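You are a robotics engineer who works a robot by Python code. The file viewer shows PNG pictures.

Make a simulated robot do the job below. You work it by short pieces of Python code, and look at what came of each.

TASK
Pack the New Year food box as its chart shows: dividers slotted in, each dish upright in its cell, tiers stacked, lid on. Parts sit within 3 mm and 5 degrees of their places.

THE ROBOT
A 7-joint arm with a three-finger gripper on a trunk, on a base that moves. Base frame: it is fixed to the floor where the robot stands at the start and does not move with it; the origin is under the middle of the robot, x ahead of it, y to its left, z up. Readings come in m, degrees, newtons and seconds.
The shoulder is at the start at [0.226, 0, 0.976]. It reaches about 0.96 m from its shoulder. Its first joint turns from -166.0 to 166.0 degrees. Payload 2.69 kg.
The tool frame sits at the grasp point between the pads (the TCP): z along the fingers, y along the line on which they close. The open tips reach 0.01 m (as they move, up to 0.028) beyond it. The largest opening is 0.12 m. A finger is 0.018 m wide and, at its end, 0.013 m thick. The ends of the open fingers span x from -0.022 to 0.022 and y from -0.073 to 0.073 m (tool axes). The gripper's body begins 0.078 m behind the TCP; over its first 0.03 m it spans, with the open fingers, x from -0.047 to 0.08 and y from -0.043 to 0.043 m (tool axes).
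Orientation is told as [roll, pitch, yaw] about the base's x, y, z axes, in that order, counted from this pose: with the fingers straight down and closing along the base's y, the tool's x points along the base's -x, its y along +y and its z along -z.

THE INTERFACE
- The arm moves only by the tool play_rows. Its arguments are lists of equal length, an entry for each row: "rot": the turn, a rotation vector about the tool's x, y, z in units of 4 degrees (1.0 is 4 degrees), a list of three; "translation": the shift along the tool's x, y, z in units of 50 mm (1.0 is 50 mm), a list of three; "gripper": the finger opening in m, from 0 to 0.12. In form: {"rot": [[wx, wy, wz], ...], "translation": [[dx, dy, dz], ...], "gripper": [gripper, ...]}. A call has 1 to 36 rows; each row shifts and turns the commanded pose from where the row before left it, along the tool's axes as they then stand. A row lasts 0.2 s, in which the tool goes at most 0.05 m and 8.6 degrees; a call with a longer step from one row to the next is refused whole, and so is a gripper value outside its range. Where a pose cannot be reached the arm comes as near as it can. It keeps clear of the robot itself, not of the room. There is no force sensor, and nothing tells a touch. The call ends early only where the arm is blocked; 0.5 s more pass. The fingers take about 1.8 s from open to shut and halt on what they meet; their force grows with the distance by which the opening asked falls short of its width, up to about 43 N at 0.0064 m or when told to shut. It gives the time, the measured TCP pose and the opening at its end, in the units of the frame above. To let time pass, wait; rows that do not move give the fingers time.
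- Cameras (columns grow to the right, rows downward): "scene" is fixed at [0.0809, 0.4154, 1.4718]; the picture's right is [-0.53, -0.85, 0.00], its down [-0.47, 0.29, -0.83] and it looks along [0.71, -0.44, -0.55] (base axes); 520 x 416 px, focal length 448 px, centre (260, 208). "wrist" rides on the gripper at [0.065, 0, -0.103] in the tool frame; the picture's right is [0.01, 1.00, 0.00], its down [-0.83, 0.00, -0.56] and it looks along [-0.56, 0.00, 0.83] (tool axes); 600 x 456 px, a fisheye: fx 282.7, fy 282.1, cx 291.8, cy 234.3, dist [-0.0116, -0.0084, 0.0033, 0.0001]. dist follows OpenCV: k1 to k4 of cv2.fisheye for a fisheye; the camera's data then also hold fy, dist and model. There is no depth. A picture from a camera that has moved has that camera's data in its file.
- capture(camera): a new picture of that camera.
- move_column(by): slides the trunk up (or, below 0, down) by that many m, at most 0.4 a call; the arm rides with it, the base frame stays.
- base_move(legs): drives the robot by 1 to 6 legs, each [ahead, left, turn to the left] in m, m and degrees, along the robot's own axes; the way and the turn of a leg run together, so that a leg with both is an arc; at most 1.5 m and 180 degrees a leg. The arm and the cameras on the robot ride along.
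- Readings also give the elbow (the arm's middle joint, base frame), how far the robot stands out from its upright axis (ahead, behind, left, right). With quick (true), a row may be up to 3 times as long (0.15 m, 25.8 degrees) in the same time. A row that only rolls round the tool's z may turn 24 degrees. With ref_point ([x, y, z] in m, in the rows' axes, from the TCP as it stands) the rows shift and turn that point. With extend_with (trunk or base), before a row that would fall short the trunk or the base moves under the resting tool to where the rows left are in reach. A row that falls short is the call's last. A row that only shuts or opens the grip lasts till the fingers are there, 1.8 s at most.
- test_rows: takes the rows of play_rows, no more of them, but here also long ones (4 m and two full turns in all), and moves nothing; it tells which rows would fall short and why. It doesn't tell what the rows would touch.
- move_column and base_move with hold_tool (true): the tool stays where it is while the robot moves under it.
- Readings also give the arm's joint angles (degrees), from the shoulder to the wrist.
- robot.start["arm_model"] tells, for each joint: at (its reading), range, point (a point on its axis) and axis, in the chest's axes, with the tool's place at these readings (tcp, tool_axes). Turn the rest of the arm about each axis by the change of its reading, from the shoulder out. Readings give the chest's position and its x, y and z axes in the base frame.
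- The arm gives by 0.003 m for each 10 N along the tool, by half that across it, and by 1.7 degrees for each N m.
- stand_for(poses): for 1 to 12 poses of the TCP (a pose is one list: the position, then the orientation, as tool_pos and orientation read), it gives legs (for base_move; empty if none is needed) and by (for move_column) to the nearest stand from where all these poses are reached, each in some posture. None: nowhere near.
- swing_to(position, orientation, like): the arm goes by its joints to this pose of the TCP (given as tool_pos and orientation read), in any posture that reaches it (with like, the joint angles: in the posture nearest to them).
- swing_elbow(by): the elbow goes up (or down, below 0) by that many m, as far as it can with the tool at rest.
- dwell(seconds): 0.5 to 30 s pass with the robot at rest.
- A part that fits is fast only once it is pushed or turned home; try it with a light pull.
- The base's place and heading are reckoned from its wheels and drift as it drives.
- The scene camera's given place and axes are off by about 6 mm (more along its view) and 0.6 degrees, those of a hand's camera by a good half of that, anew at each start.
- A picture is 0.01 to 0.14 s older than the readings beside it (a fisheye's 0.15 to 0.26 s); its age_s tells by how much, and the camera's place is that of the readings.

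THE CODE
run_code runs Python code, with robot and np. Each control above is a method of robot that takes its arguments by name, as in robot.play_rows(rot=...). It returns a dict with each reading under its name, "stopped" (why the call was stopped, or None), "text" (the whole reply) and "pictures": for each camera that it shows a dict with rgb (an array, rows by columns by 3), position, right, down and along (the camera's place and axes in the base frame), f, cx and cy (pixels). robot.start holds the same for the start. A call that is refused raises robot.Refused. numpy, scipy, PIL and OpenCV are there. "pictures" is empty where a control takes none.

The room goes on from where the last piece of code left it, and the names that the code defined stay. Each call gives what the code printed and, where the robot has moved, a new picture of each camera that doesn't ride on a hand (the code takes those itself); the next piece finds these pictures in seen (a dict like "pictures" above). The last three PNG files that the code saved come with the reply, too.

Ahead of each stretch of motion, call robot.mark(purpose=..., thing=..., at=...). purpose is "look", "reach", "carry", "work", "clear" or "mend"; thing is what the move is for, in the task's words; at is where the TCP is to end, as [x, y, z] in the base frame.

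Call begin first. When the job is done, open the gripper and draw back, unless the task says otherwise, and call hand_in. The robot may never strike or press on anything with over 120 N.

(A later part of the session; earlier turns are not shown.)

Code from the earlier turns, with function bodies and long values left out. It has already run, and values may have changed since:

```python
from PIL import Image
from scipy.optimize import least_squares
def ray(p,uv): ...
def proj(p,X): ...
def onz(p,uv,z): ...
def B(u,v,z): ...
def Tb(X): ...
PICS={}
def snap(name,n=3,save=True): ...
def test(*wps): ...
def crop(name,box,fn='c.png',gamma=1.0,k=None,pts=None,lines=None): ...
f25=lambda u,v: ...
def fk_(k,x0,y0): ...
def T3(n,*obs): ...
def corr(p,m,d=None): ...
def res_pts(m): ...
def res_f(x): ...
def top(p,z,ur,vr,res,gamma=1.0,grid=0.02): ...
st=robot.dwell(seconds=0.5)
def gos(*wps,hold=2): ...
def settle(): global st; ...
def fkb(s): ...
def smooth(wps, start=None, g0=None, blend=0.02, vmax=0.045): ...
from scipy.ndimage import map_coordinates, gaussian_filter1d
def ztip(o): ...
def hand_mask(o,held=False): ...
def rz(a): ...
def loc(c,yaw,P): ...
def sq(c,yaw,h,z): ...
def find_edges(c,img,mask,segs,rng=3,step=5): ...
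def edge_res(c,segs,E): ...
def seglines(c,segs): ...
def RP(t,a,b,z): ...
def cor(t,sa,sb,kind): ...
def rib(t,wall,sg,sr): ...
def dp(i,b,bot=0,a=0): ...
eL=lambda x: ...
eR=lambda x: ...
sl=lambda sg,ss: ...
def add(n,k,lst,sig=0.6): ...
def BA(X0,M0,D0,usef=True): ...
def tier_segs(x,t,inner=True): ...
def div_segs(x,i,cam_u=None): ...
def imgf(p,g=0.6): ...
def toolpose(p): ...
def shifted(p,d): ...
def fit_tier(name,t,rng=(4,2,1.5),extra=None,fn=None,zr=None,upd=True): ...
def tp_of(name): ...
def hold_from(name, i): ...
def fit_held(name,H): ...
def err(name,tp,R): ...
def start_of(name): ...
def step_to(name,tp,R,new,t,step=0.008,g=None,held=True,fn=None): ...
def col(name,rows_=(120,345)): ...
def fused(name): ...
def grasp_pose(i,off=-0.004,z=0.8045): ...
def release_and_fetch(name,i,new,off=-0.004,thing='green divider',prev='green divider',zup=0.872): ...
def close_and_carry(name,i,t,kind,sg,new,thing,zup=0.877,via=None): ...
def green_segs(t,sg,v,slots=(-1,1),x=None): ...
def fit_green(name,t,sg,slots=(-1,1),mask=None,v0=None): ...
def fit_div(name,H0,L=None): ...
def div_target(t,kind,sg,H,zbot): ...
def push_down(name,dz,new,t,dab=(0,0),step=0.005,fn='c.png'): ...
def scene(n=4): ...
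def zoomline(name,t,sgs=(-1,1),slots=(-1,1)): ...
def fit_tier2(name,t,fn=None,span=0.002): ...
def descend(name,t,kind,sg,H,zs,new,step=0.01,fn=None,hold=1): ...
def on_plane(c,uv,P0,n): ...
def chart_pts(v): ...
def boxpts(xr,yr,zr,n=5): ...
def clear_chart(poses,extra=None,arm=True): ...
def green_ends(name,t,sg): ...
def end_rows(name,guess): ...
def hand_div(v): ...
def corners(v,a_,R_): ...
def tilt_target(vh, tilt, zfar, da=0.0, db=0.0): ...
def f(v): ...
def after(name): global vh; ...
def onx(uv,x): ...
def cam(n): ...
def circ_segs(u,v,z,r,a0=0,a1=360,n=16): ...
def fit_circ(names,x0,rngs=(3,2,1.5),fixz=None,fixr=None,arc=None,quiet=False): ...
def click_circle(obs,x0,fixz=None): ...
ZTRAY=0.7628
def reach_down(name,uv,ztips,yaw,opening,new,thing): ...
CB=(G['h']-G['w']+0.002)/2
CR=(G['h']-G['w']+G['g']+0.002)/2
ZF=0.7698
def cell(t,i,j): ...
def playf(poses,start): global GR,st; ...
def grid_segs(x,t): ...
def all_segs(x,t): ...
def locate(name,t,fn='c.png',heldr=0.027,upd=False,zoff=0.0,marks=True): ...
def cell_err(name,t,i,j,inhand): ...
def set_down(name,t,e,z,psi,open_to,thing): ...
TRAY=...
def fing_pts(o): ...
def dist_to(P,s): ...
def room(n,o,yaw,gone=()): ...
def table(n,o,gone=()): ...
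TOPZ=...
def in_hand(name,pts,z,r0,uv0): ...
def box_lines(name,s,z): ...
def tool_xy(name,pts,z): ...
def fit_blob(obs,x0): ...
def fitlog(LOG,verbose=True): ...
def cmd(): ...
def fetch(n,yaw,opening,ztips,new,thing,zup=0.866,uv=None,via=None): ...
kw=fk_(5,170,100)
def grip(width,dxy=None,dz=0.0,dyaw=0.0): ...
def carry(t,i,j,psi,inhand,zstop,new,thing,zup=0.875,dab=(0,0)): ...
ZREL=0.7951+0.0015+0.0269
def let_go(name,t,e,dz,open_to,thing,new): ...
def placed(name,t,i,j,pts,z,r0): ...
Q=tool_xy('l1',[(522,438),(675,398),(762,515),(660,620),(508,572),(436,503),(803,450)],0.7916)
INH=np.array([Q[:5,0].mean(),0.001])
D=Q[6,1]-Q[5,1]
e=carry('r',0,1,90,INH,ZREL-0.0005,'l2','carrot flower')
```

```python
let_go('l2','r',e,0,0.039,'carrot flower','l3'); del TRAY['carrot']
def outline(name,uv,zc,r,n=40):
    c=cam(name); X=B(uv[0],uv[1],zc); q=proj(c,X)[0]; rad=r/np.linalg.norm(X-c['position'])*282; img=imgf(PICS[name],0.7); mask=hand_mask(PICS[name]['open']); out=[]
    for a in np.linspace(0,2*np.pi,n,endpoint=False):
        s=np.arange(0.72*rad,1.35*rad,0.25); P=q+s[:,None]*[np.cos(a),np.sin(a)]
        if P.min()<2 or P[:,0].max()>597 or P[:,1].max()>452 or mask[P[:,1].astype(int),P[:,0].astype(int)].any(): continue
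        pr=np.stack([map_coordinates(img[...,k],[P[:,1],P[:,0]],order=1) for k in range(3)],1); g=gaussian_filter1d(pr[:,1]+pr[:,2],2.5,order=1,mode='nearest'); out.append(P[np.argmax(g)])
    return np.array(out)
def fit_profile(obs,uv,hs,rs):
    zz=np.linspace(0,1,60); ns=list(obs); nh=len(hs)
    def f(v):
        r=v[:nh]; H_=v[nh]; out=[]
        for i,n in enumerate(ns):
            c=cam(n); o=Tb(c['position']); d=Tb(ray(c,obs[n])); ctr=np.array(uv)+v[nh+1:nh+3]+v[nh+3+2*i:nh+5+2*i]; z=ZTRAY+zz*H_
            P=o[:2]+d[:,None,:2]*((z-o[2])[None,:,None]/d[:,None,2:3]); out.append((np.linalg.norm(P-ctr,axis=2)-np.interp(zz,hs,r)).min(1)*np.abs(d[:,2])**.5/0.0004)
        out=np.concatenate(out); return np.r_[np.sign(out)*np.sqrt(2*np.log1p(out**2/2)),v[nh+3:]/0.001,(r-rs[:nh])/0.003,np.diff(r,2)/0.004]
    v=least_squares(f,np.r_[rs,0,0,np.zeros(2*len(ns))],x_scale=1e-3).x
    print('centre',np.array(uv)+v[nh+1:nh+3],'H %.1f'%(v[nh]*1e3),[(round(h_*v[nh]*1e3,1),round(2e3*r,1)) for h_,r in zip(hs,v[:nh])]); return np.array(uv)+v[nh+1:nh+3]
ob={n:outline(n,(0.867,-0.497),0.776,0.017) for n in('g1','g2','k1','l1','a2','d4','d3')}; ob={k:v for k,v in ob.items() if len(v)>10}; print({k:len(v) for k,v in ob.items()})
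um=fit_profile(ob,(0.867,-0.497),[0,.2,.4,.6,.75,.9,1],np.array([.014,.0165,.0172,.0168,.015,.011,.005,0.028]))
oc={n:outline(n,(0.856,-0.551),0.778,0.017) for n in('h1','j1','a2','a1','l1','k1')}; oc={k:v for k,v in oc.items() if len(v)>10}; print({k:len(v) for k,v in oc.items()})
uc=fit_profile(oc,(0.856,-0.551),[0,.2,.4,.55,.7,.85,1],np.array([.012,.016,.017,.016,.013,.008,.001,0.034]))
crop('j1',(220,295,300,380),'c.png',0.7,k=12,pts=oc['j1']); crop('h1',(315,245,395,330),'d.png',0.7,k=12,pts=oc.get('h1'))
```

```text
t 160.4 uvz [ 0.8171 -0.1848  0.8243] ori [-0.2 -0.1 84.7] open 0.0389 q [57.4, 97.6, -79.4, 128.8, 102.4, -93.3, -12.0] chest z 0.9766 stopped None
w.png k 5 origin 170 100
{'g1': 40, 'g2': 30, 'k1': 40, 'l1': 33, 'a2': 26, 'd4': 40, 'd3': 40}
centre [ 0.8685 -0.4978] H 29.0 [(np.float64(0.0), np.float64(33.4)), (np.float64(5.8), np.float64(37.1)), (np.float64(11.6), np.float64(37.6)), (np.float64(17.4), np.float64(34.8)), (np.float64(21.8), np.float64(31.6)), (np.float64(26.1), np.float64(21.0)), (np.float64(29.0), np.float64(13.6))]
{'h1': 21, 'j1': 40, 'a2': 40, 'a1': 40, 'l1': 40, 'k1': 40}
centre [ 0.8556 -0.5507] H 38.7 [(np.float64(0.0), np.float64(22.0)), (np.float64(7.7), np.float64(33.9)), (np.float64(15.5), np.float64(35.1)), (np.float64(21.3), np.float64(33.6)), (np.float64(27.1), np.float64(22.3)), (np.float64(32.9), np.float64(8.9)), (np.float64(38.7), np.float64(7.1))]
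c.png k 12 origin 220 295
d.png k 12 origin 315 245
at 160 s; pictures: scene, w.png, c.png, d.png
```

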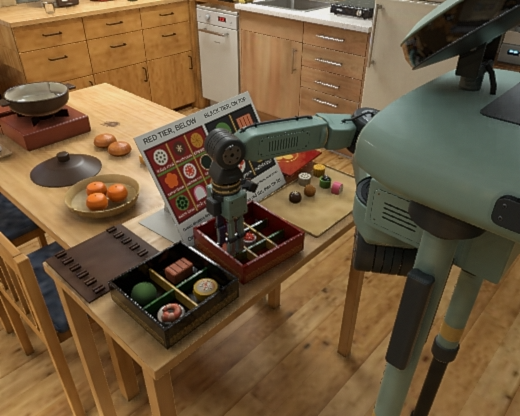

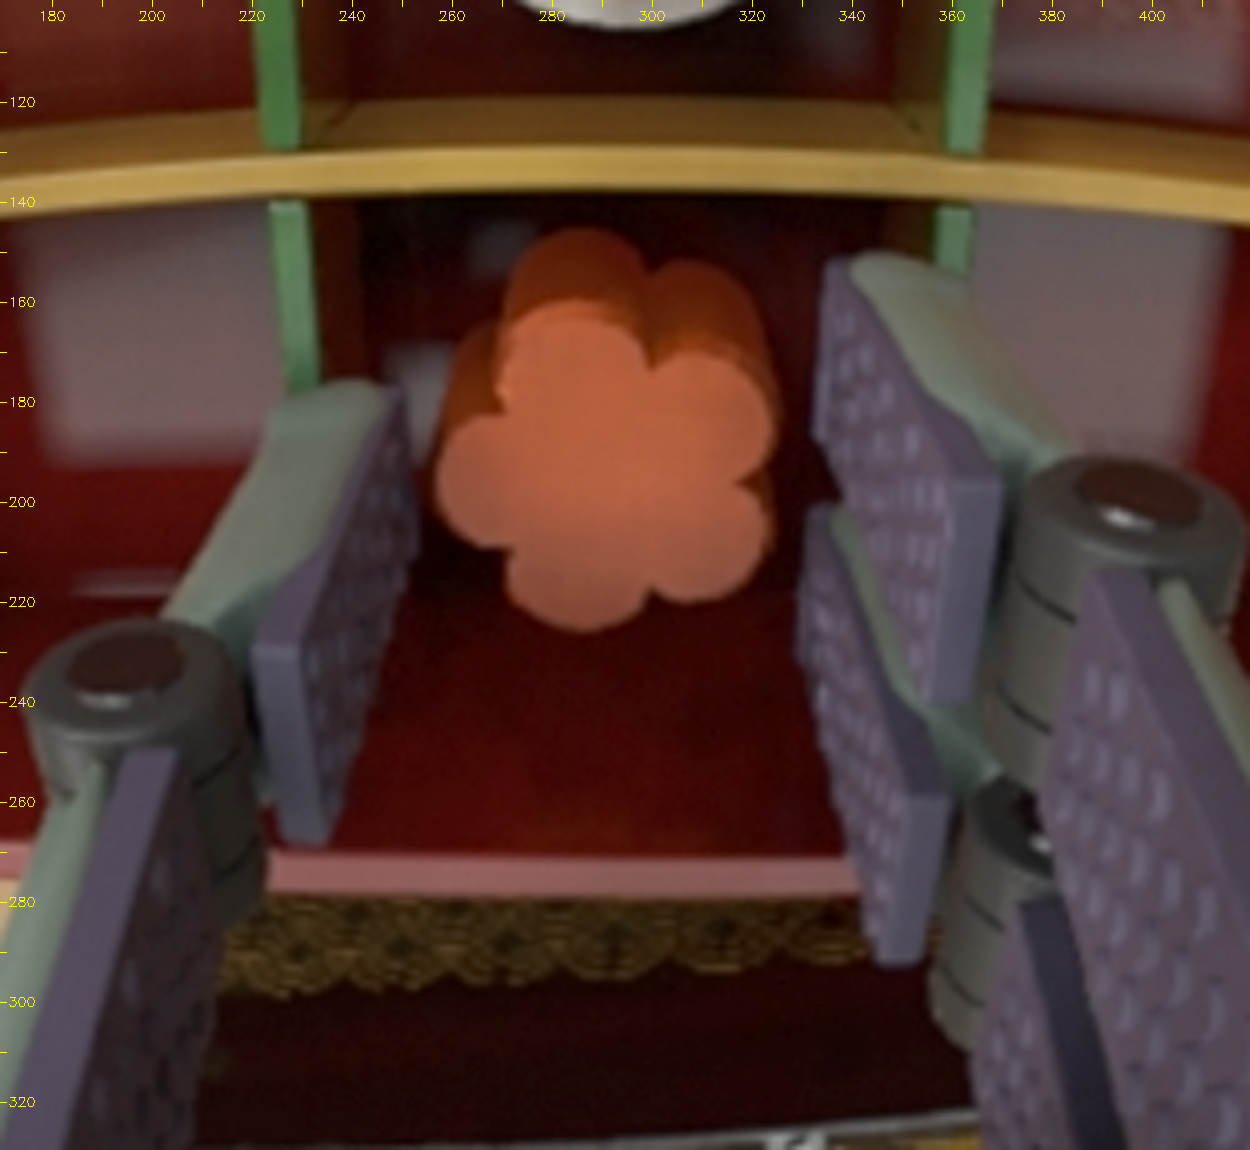

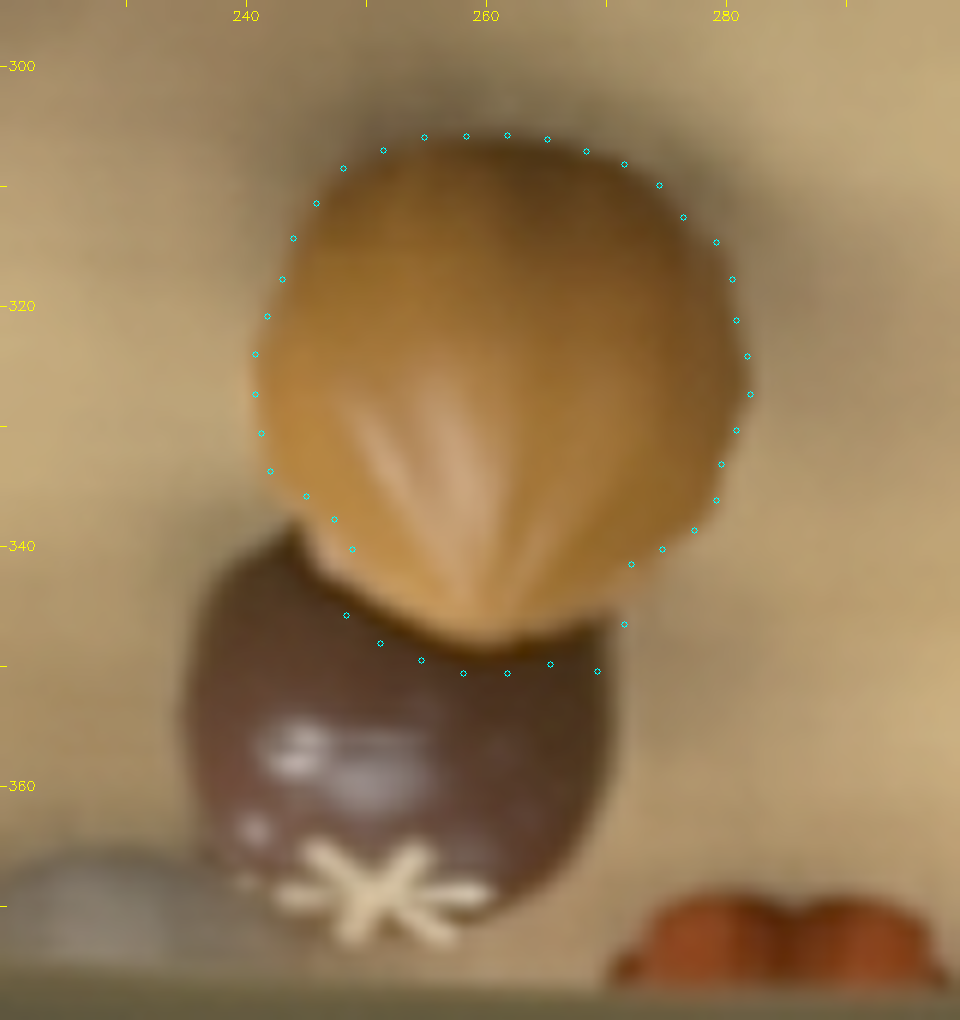

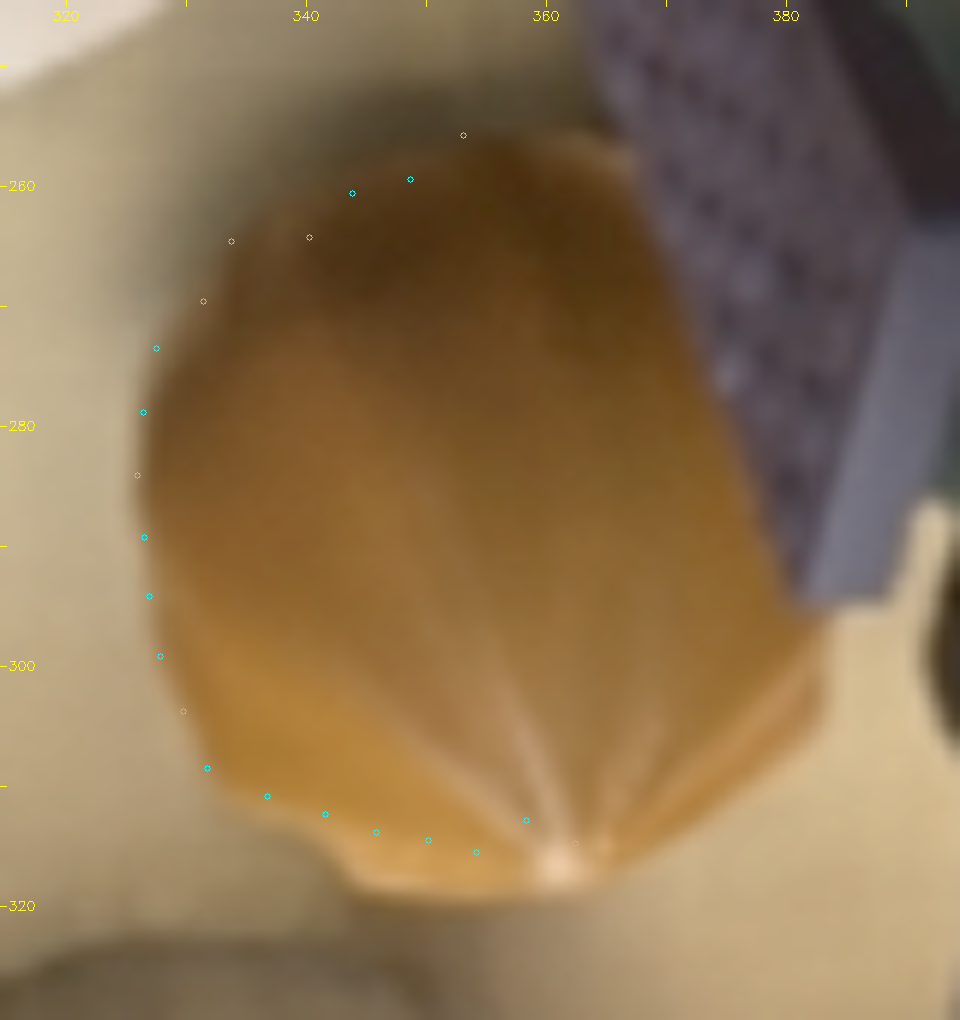

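```python
import inspect
p=robot.capture(camera='scene')['pictures']['scene']
Image.fromarray(p['rgb']).resize((1560,1248),Image.BICUBIC).save('s.png')
```

```text
at 160 s; pictures: s.png
```

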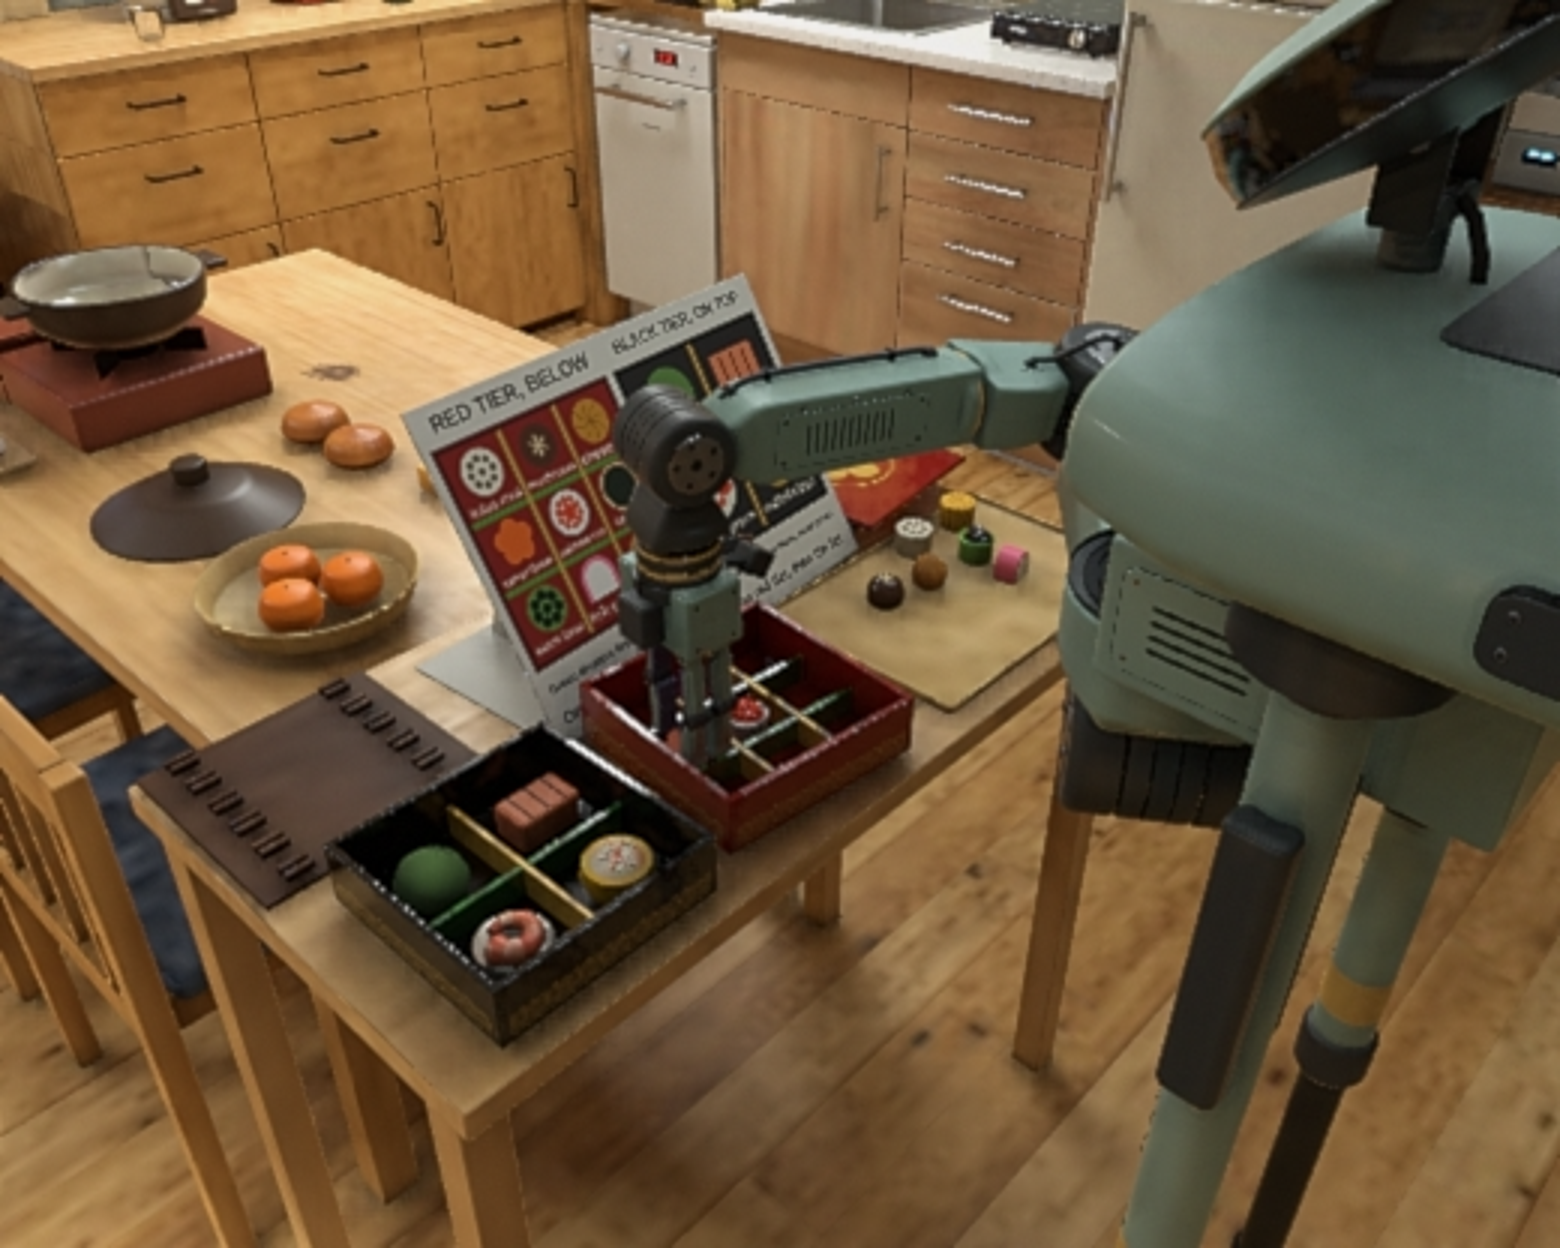

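```python
TRAY['mushroom']=(0.8685,-0.4978,0.0185); TRAY['chestnut']=(0.8556,-0.5507,0.018); TOPZ['mushroom']=0.7748; TOPZ['chestnut']=0.778
table('mushroom',0.05)
fetch('mushroom',90,0.05,ZTRAY+0.0165,'mu1','mushroom')
```

```text
mushroom -90:28 -75:21 -60:12 -45:3 -30:-2 -15:-2 0:-3 15:2 30:11 45:20 60:26 75:24 90:15 105:8 120:-1 135:-7 150:-4 165:-2 180:-3 195:-7 210:-2 225:7
chart gap: hand 0.039 
t 163.3 uvz [ 0.8683 -0.4965  0.8042] ori [ 0.1  0.  89.8] open 0.0497 q [85.3, 94.4, -84.1, 105.8, 95.9, -94.4, -68.6] chest z 0.9779 stopped None
t 163.8 uvz [ 0.8684 -0.4966  0.8045] ori [ 0.   0.  89.8] open 0.0497 q [85.3, 94.4, -84.1, 105.8, 95.9, -94.4, -68.5] chest z 0.9778 stopped None
w.png k 5 origin 170 100
at 164 s; pictures: scene, w.png
```

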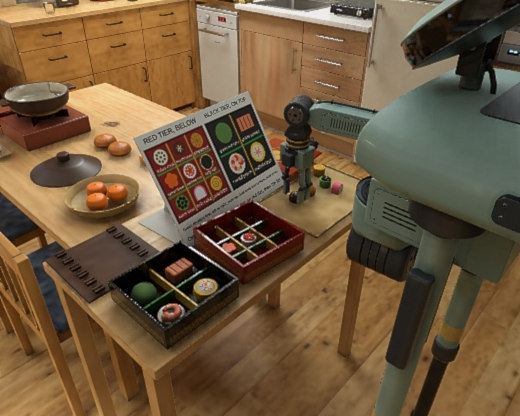

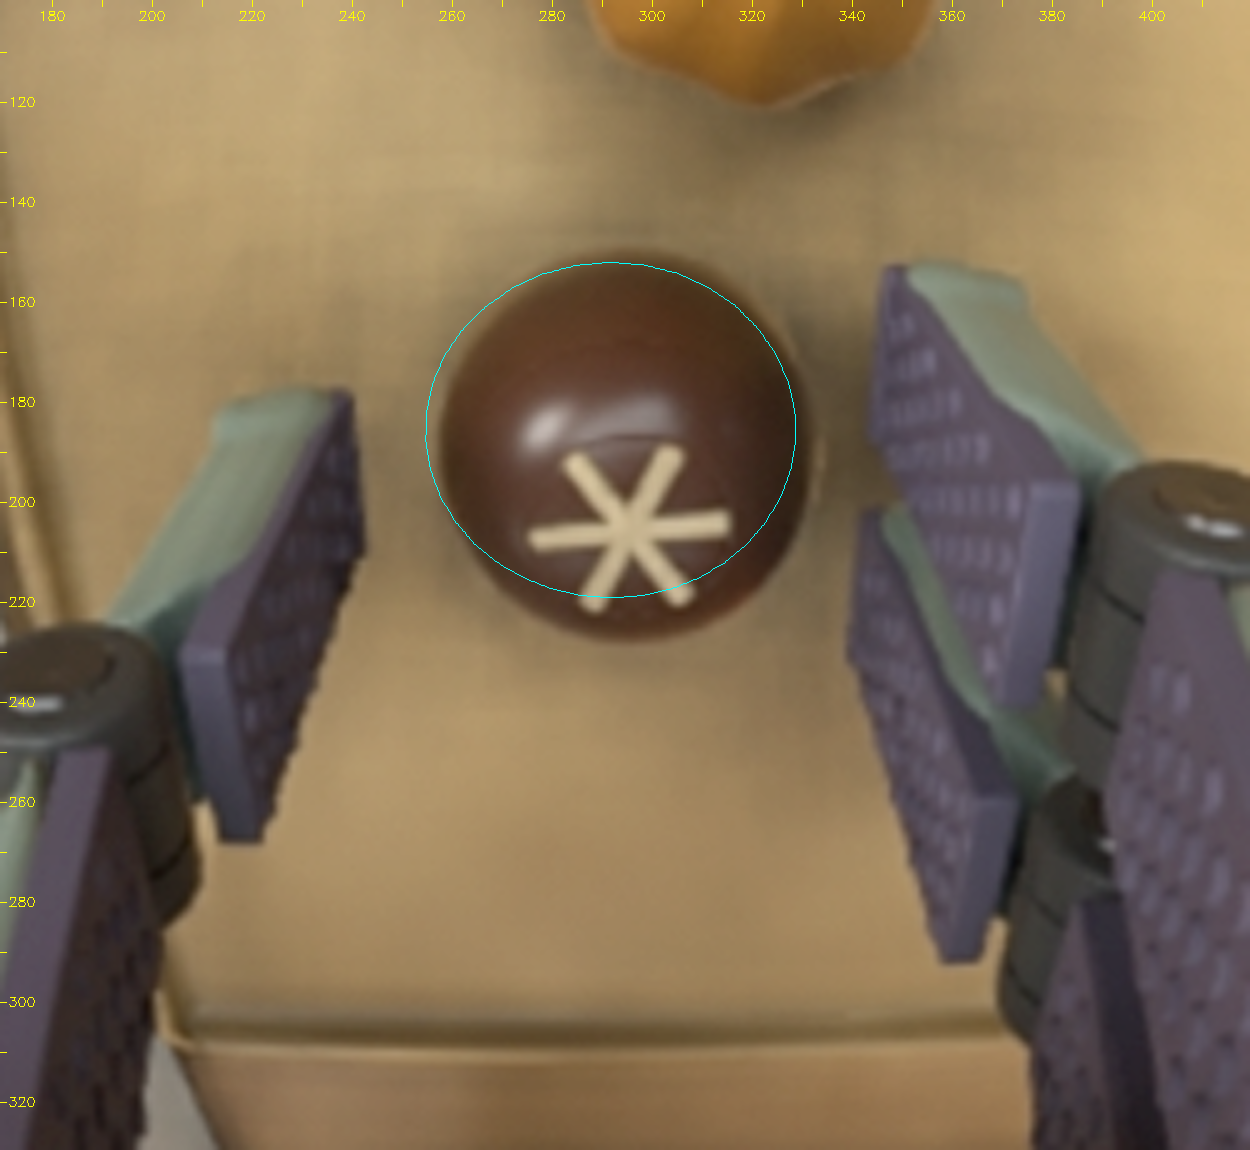

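```python
for z in (0.789,0.7918,0.794): print(z,(tool_xy('mu1',[(628,527)],z)*1e3).round(1))
print((tool_xy('mu1',[(441,440),(814,445)],0.776)*1e3).round(1))
print((tool_xy('mu1',[(628,251)],0.769)*1e3).round(1), (tool_xy('mu1',[(628,251)],0.765)*1e3).round(1))
print(Tb(cmd()[0]))
```

```text
0.789 [[-0.4  1.2 16.8]]
0.7918 [[ 1.1  1.2 14. ]]
0.794 [[ 2.2  1.2 11.8]]
[[  2.6 -17.2  29.7]
 [  2.1  19.9  29.8]]
[[20.   1.3 36.7]] [[18.8  1.4 40.7]]
[ 0.8685 -0.4978  0.8045]
at 164 s; pictures: none, as the robot has not moved
```

```python
INH=np.array([0.001,0.0])
grip(0.0315); snap('mu2',n=2,save=False); crop('mu2',(170,100,420,330),'w.png',0.8,k=5)
```

```text
t 164.9 uvz [ 0.8683 -0.4964  0.8046] ori [-0.1 -0.1 90.3] open 0.0344 q [85.3, 94.4, -84.0, 105.8, 95.9, -94.4, -69.0] chest z 0.9778 stopped None
w.png k 5 origin 170 100
at 165 s; pictures: scene, w.png
```

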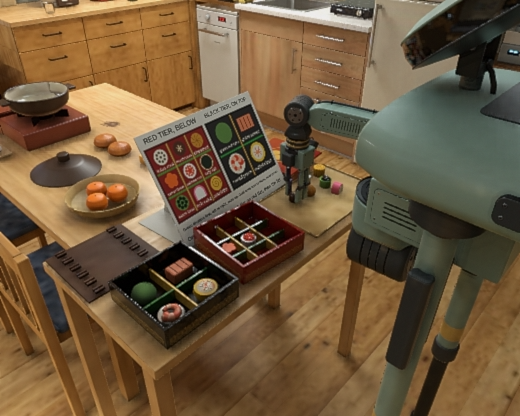

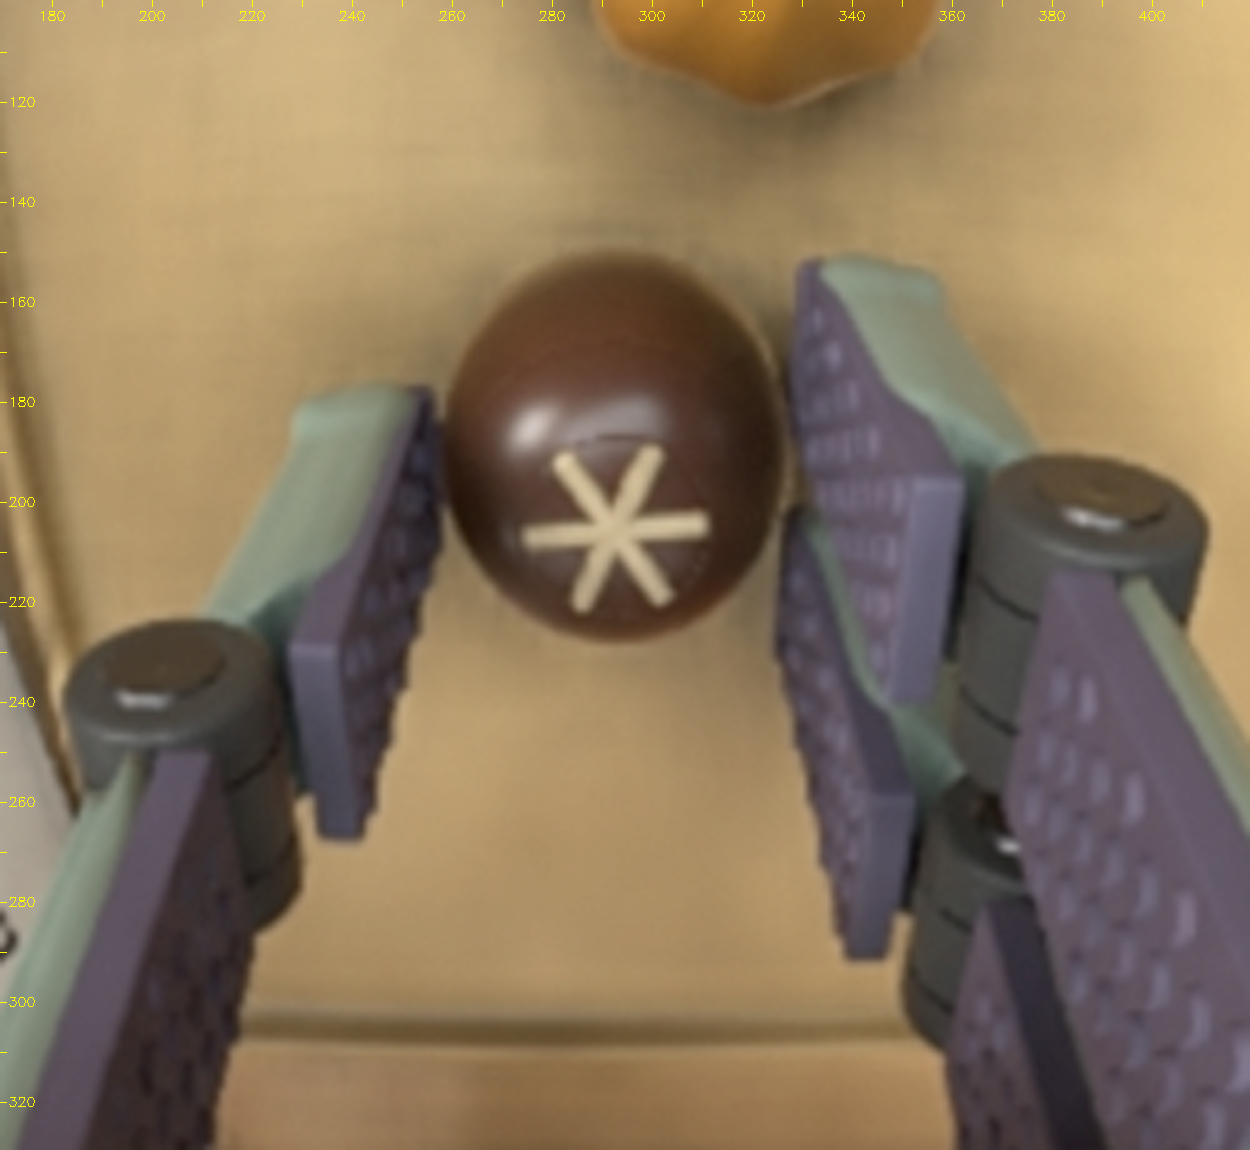

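```python
e=carry('r',1,0,0,INH,ZREL,'mu3','mushroom')
```

```text
chart gap: hand 0.036 
t 168.6 uvz [ 0.8741 -0.2523  0.8237] ori [-0.1  0.  -5. ] open 0.0344 q [63.2, 105.1, -85.3, 118.8, 105.5, -86.9, 61.1] chest z 0.9752 stopped None
t 169.1 uvz [ 0.8743 -0.2523  0.8237] ori [-0.1  0.  -5. ] open 0.0344 q [63.2, 105.1, -85.3, 118.8, 105.5, -86.9, 61.0] chest z 0.9751 stopped None
tier r [ 0.8124 -0.246  -5.141 ] dz -0.0002 score 309/394 vs kept [0.0016 0.0015 0.1121]
c.png k 3 origin 50 0
dish off the cell centre (a,b) mm [-0.9  0.5] tcp z 0.8241 ori [-0.07 -0.13  0.27]
at 169 s; pictures: scene, c.png
```

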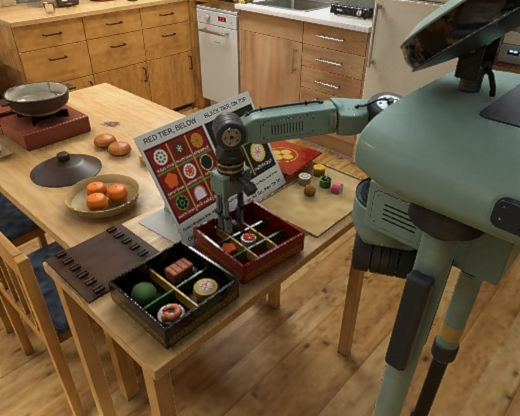

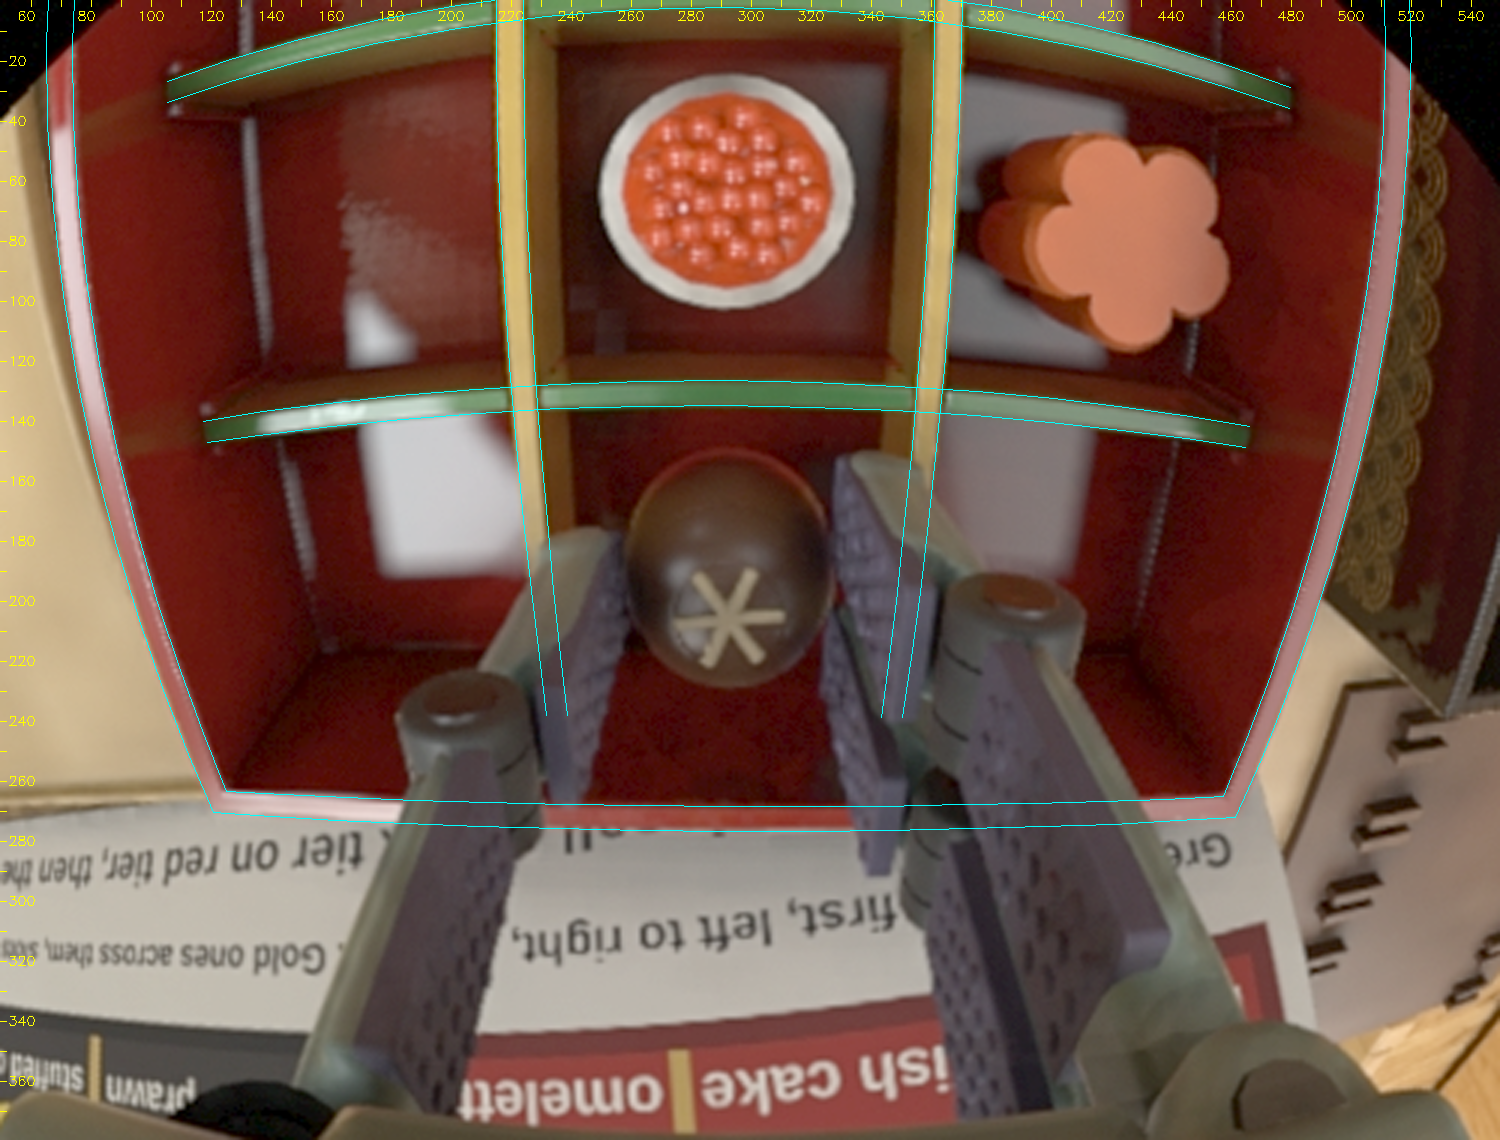

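```python
let_go('mu3','r',e,-0.001,0.041,'mushroom','mu4'); del TRAY['mushroom']
table('chestnut',0.048)
```

```text
t 169.5 uvz [ 0.8739 -0.254   0.8231] ori [-0.1  0.  -5. ] open 0.0344 q [63.2, 105.0, -85.4, 118.7, 105.3, -86.8, 60.9] chest z 0.9751 stopped None
t 170.3 uvz [ 0.874  -0.2541  0.8233] ori [-0.1  0.  -5. ] open 0.0403 q [63.2, 105.1, -85.4, 118.6, 105.3, -86.8, 60.9] chest z 0.9751 stopped None
w.png k 5 origin 170 100
chestnut -90:8 -75:15 -60:23 -45:26 -30:19 -15:17 0:18 15:17 30:13 45:13 60:12 75:13 90:19 105:26 120:22 135:14 150:12 165:16 180:14 195:8 210:9 225:13
at 170 s; pictures: scene, w.png
```

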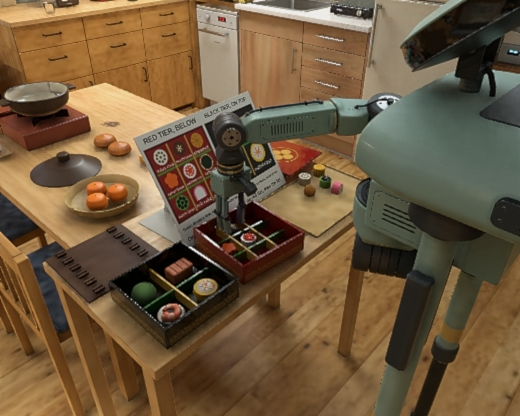

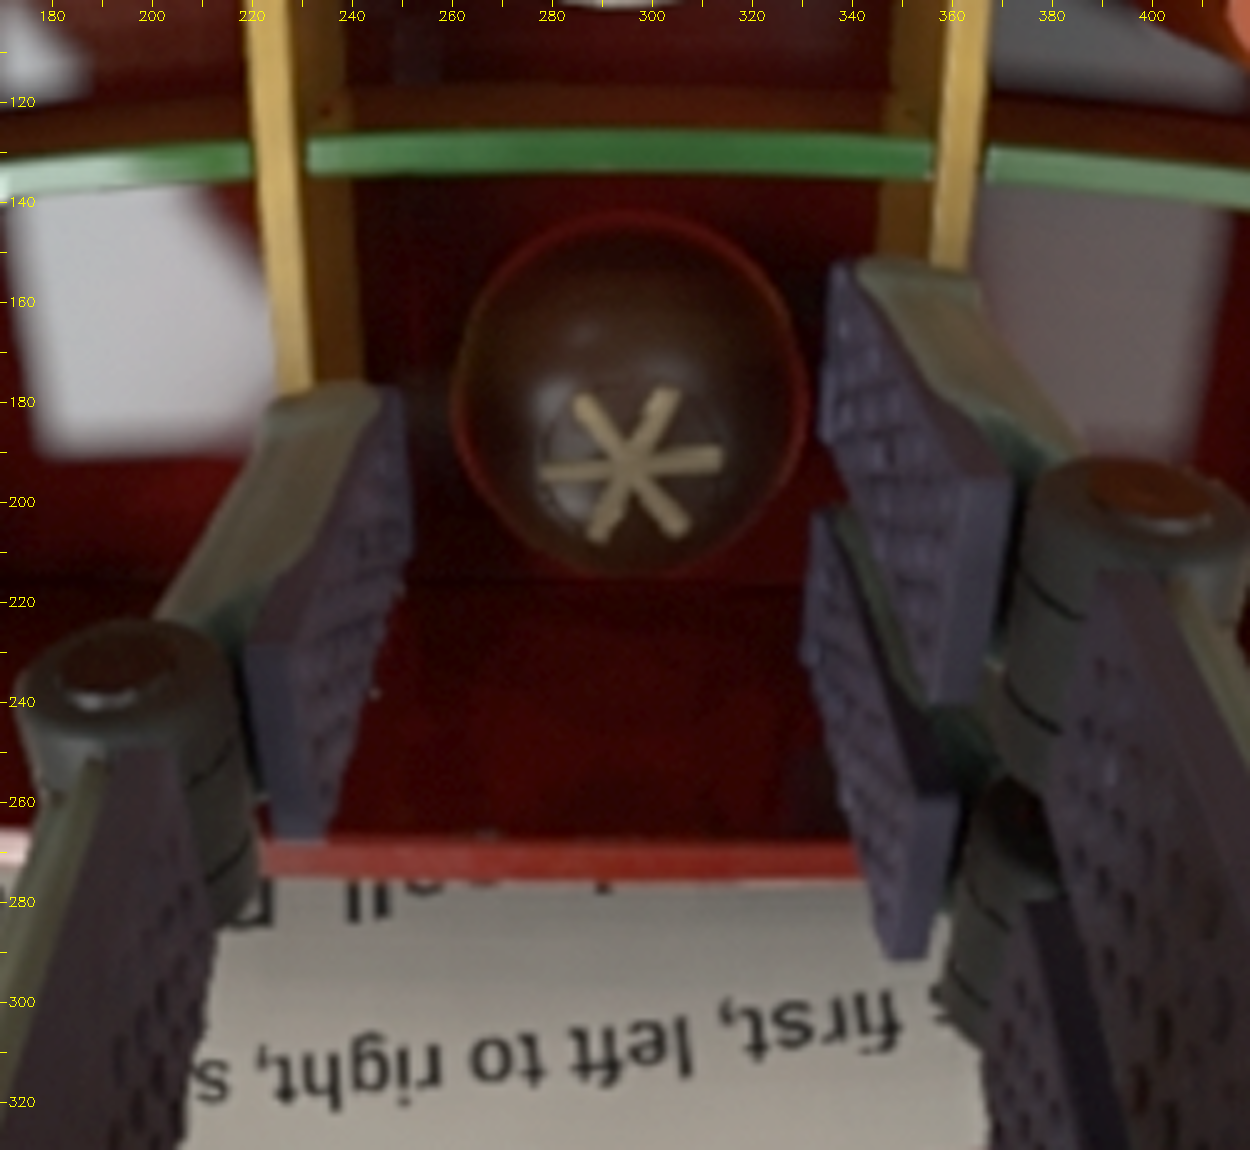

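```python
def off_cell(name,t,i,j,pt,z):
    y=locate(name,t,heldr=0.02,fn=None); k=CB if t=='b' else CR; X=Tb(onz(cam(name),[kw(*pt)],z))[0]
    print('stands off centre mm',((((X-[y[t+'u'],y[t+'v'],0])@rz(y[t+'y']))[:2]-[i*k,j*k])*1e3).round(1))
off_cell('mu4','r',1,0,(632,465),ZF+0.029)
im=top(cam('mu1'),0.775,(0.78,0.96),(-0.70,-0.50),0.0002,0.8); Image.fromarray(im).save('c.png')
crop('mu1',(150,0,450,200),'w.png',0.8,k=5)
```

```text
tier r [ 0.8128 -0.2482 -5.2067] dz -0.0001 score 295/388 vs kept [ 0.0014 -0.0013  0.0071]
stands off centre mm [-1.3  1.6]
w.png k 5 origin 150 0
at 170 s; pictures: c.png, w.png
```

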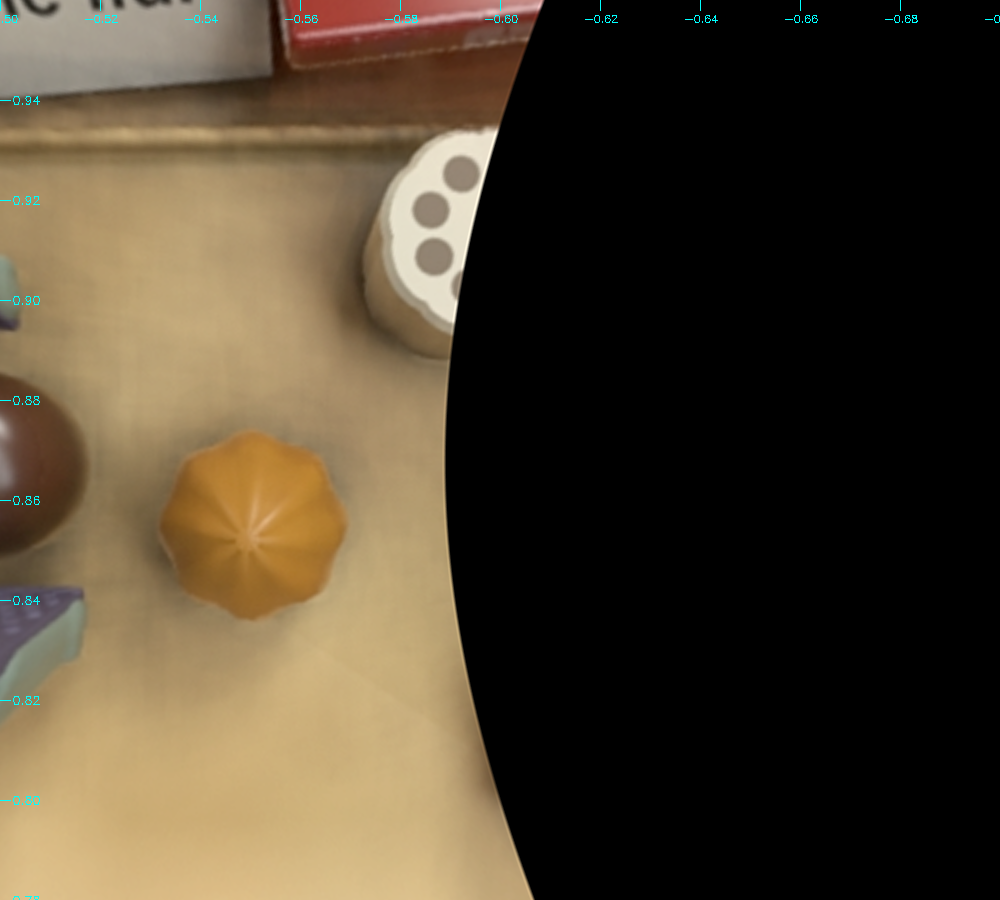

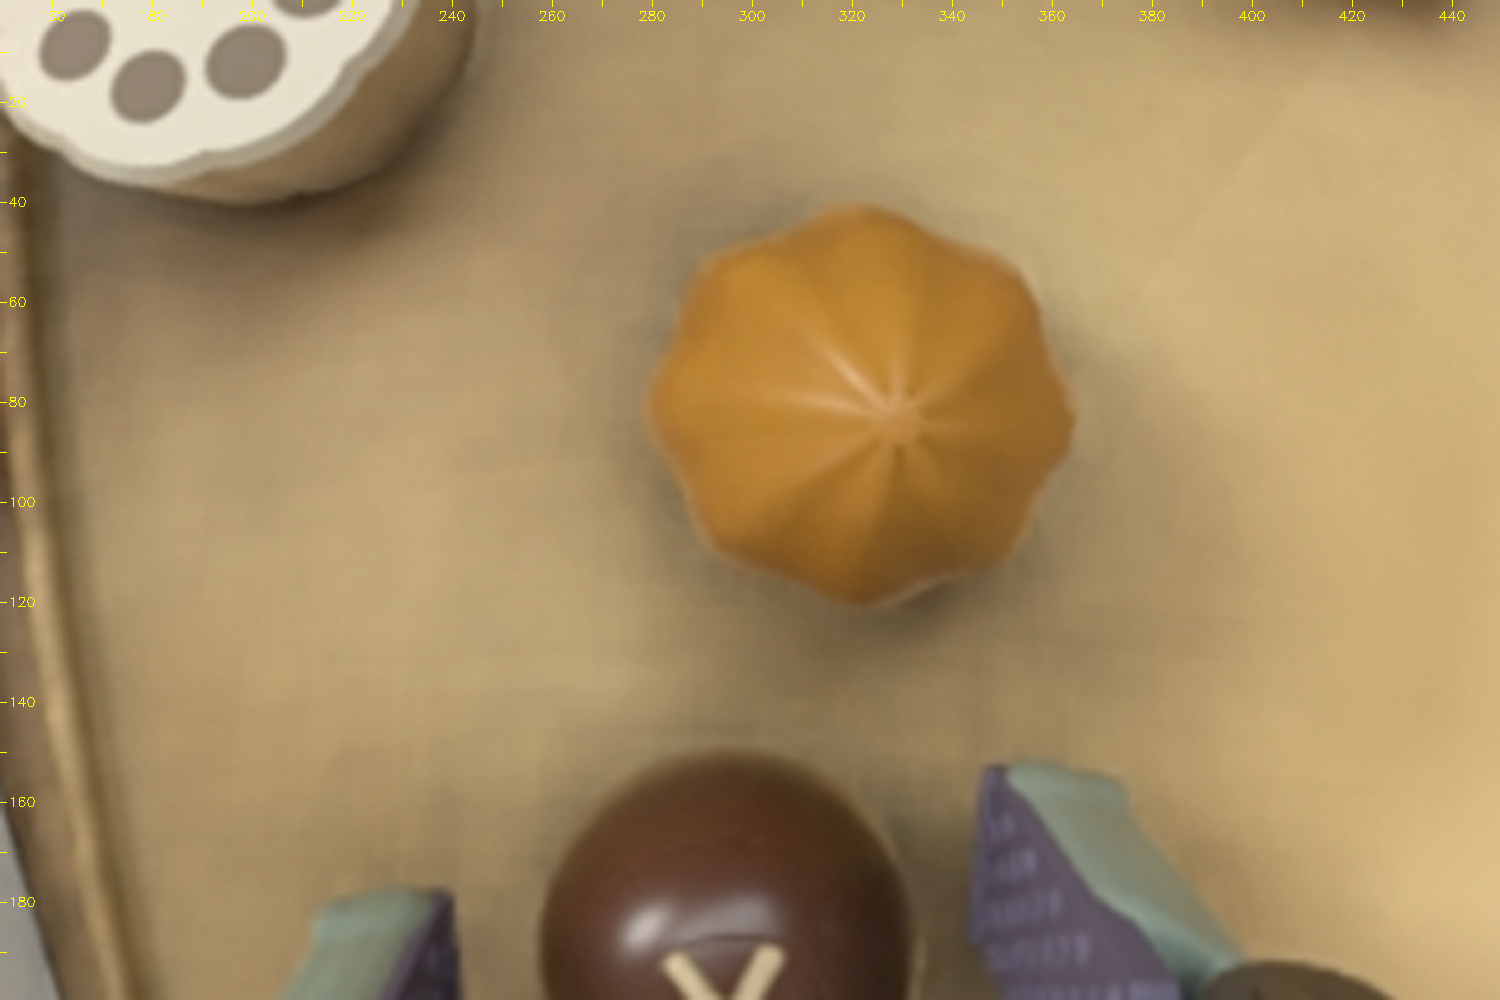

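```python
TRAY['chestnut']=(0.8553,-0.5505,0.018)
fetch('chestnut',22.5,0.048,ZTRAY+0.0165,'ch1','chestnut')
```

```text
chart gap: hand 0.047 
t 173.2 uvz [ 0.8572 -0.5504  0.8049] ori [ 0.   0.3 22.5] open 0.0475 q [88.7, 94.8, -84.7, 101.0, 95.7, -94.5, -9.4] chest z 0.9744 stopped None
t 173.7 uvz [ 0.8571 -0.5502  0.8053] ori [ 0.   0.3 22.5] open 0.0475 q [88.7, 94.9, -84.6, 101.1, 95.7, -94.5, -9.3] chest z 0.9744 stopped None
w.png k 5 origin 170 100
at 174 s; pictures: scene, w.png
```

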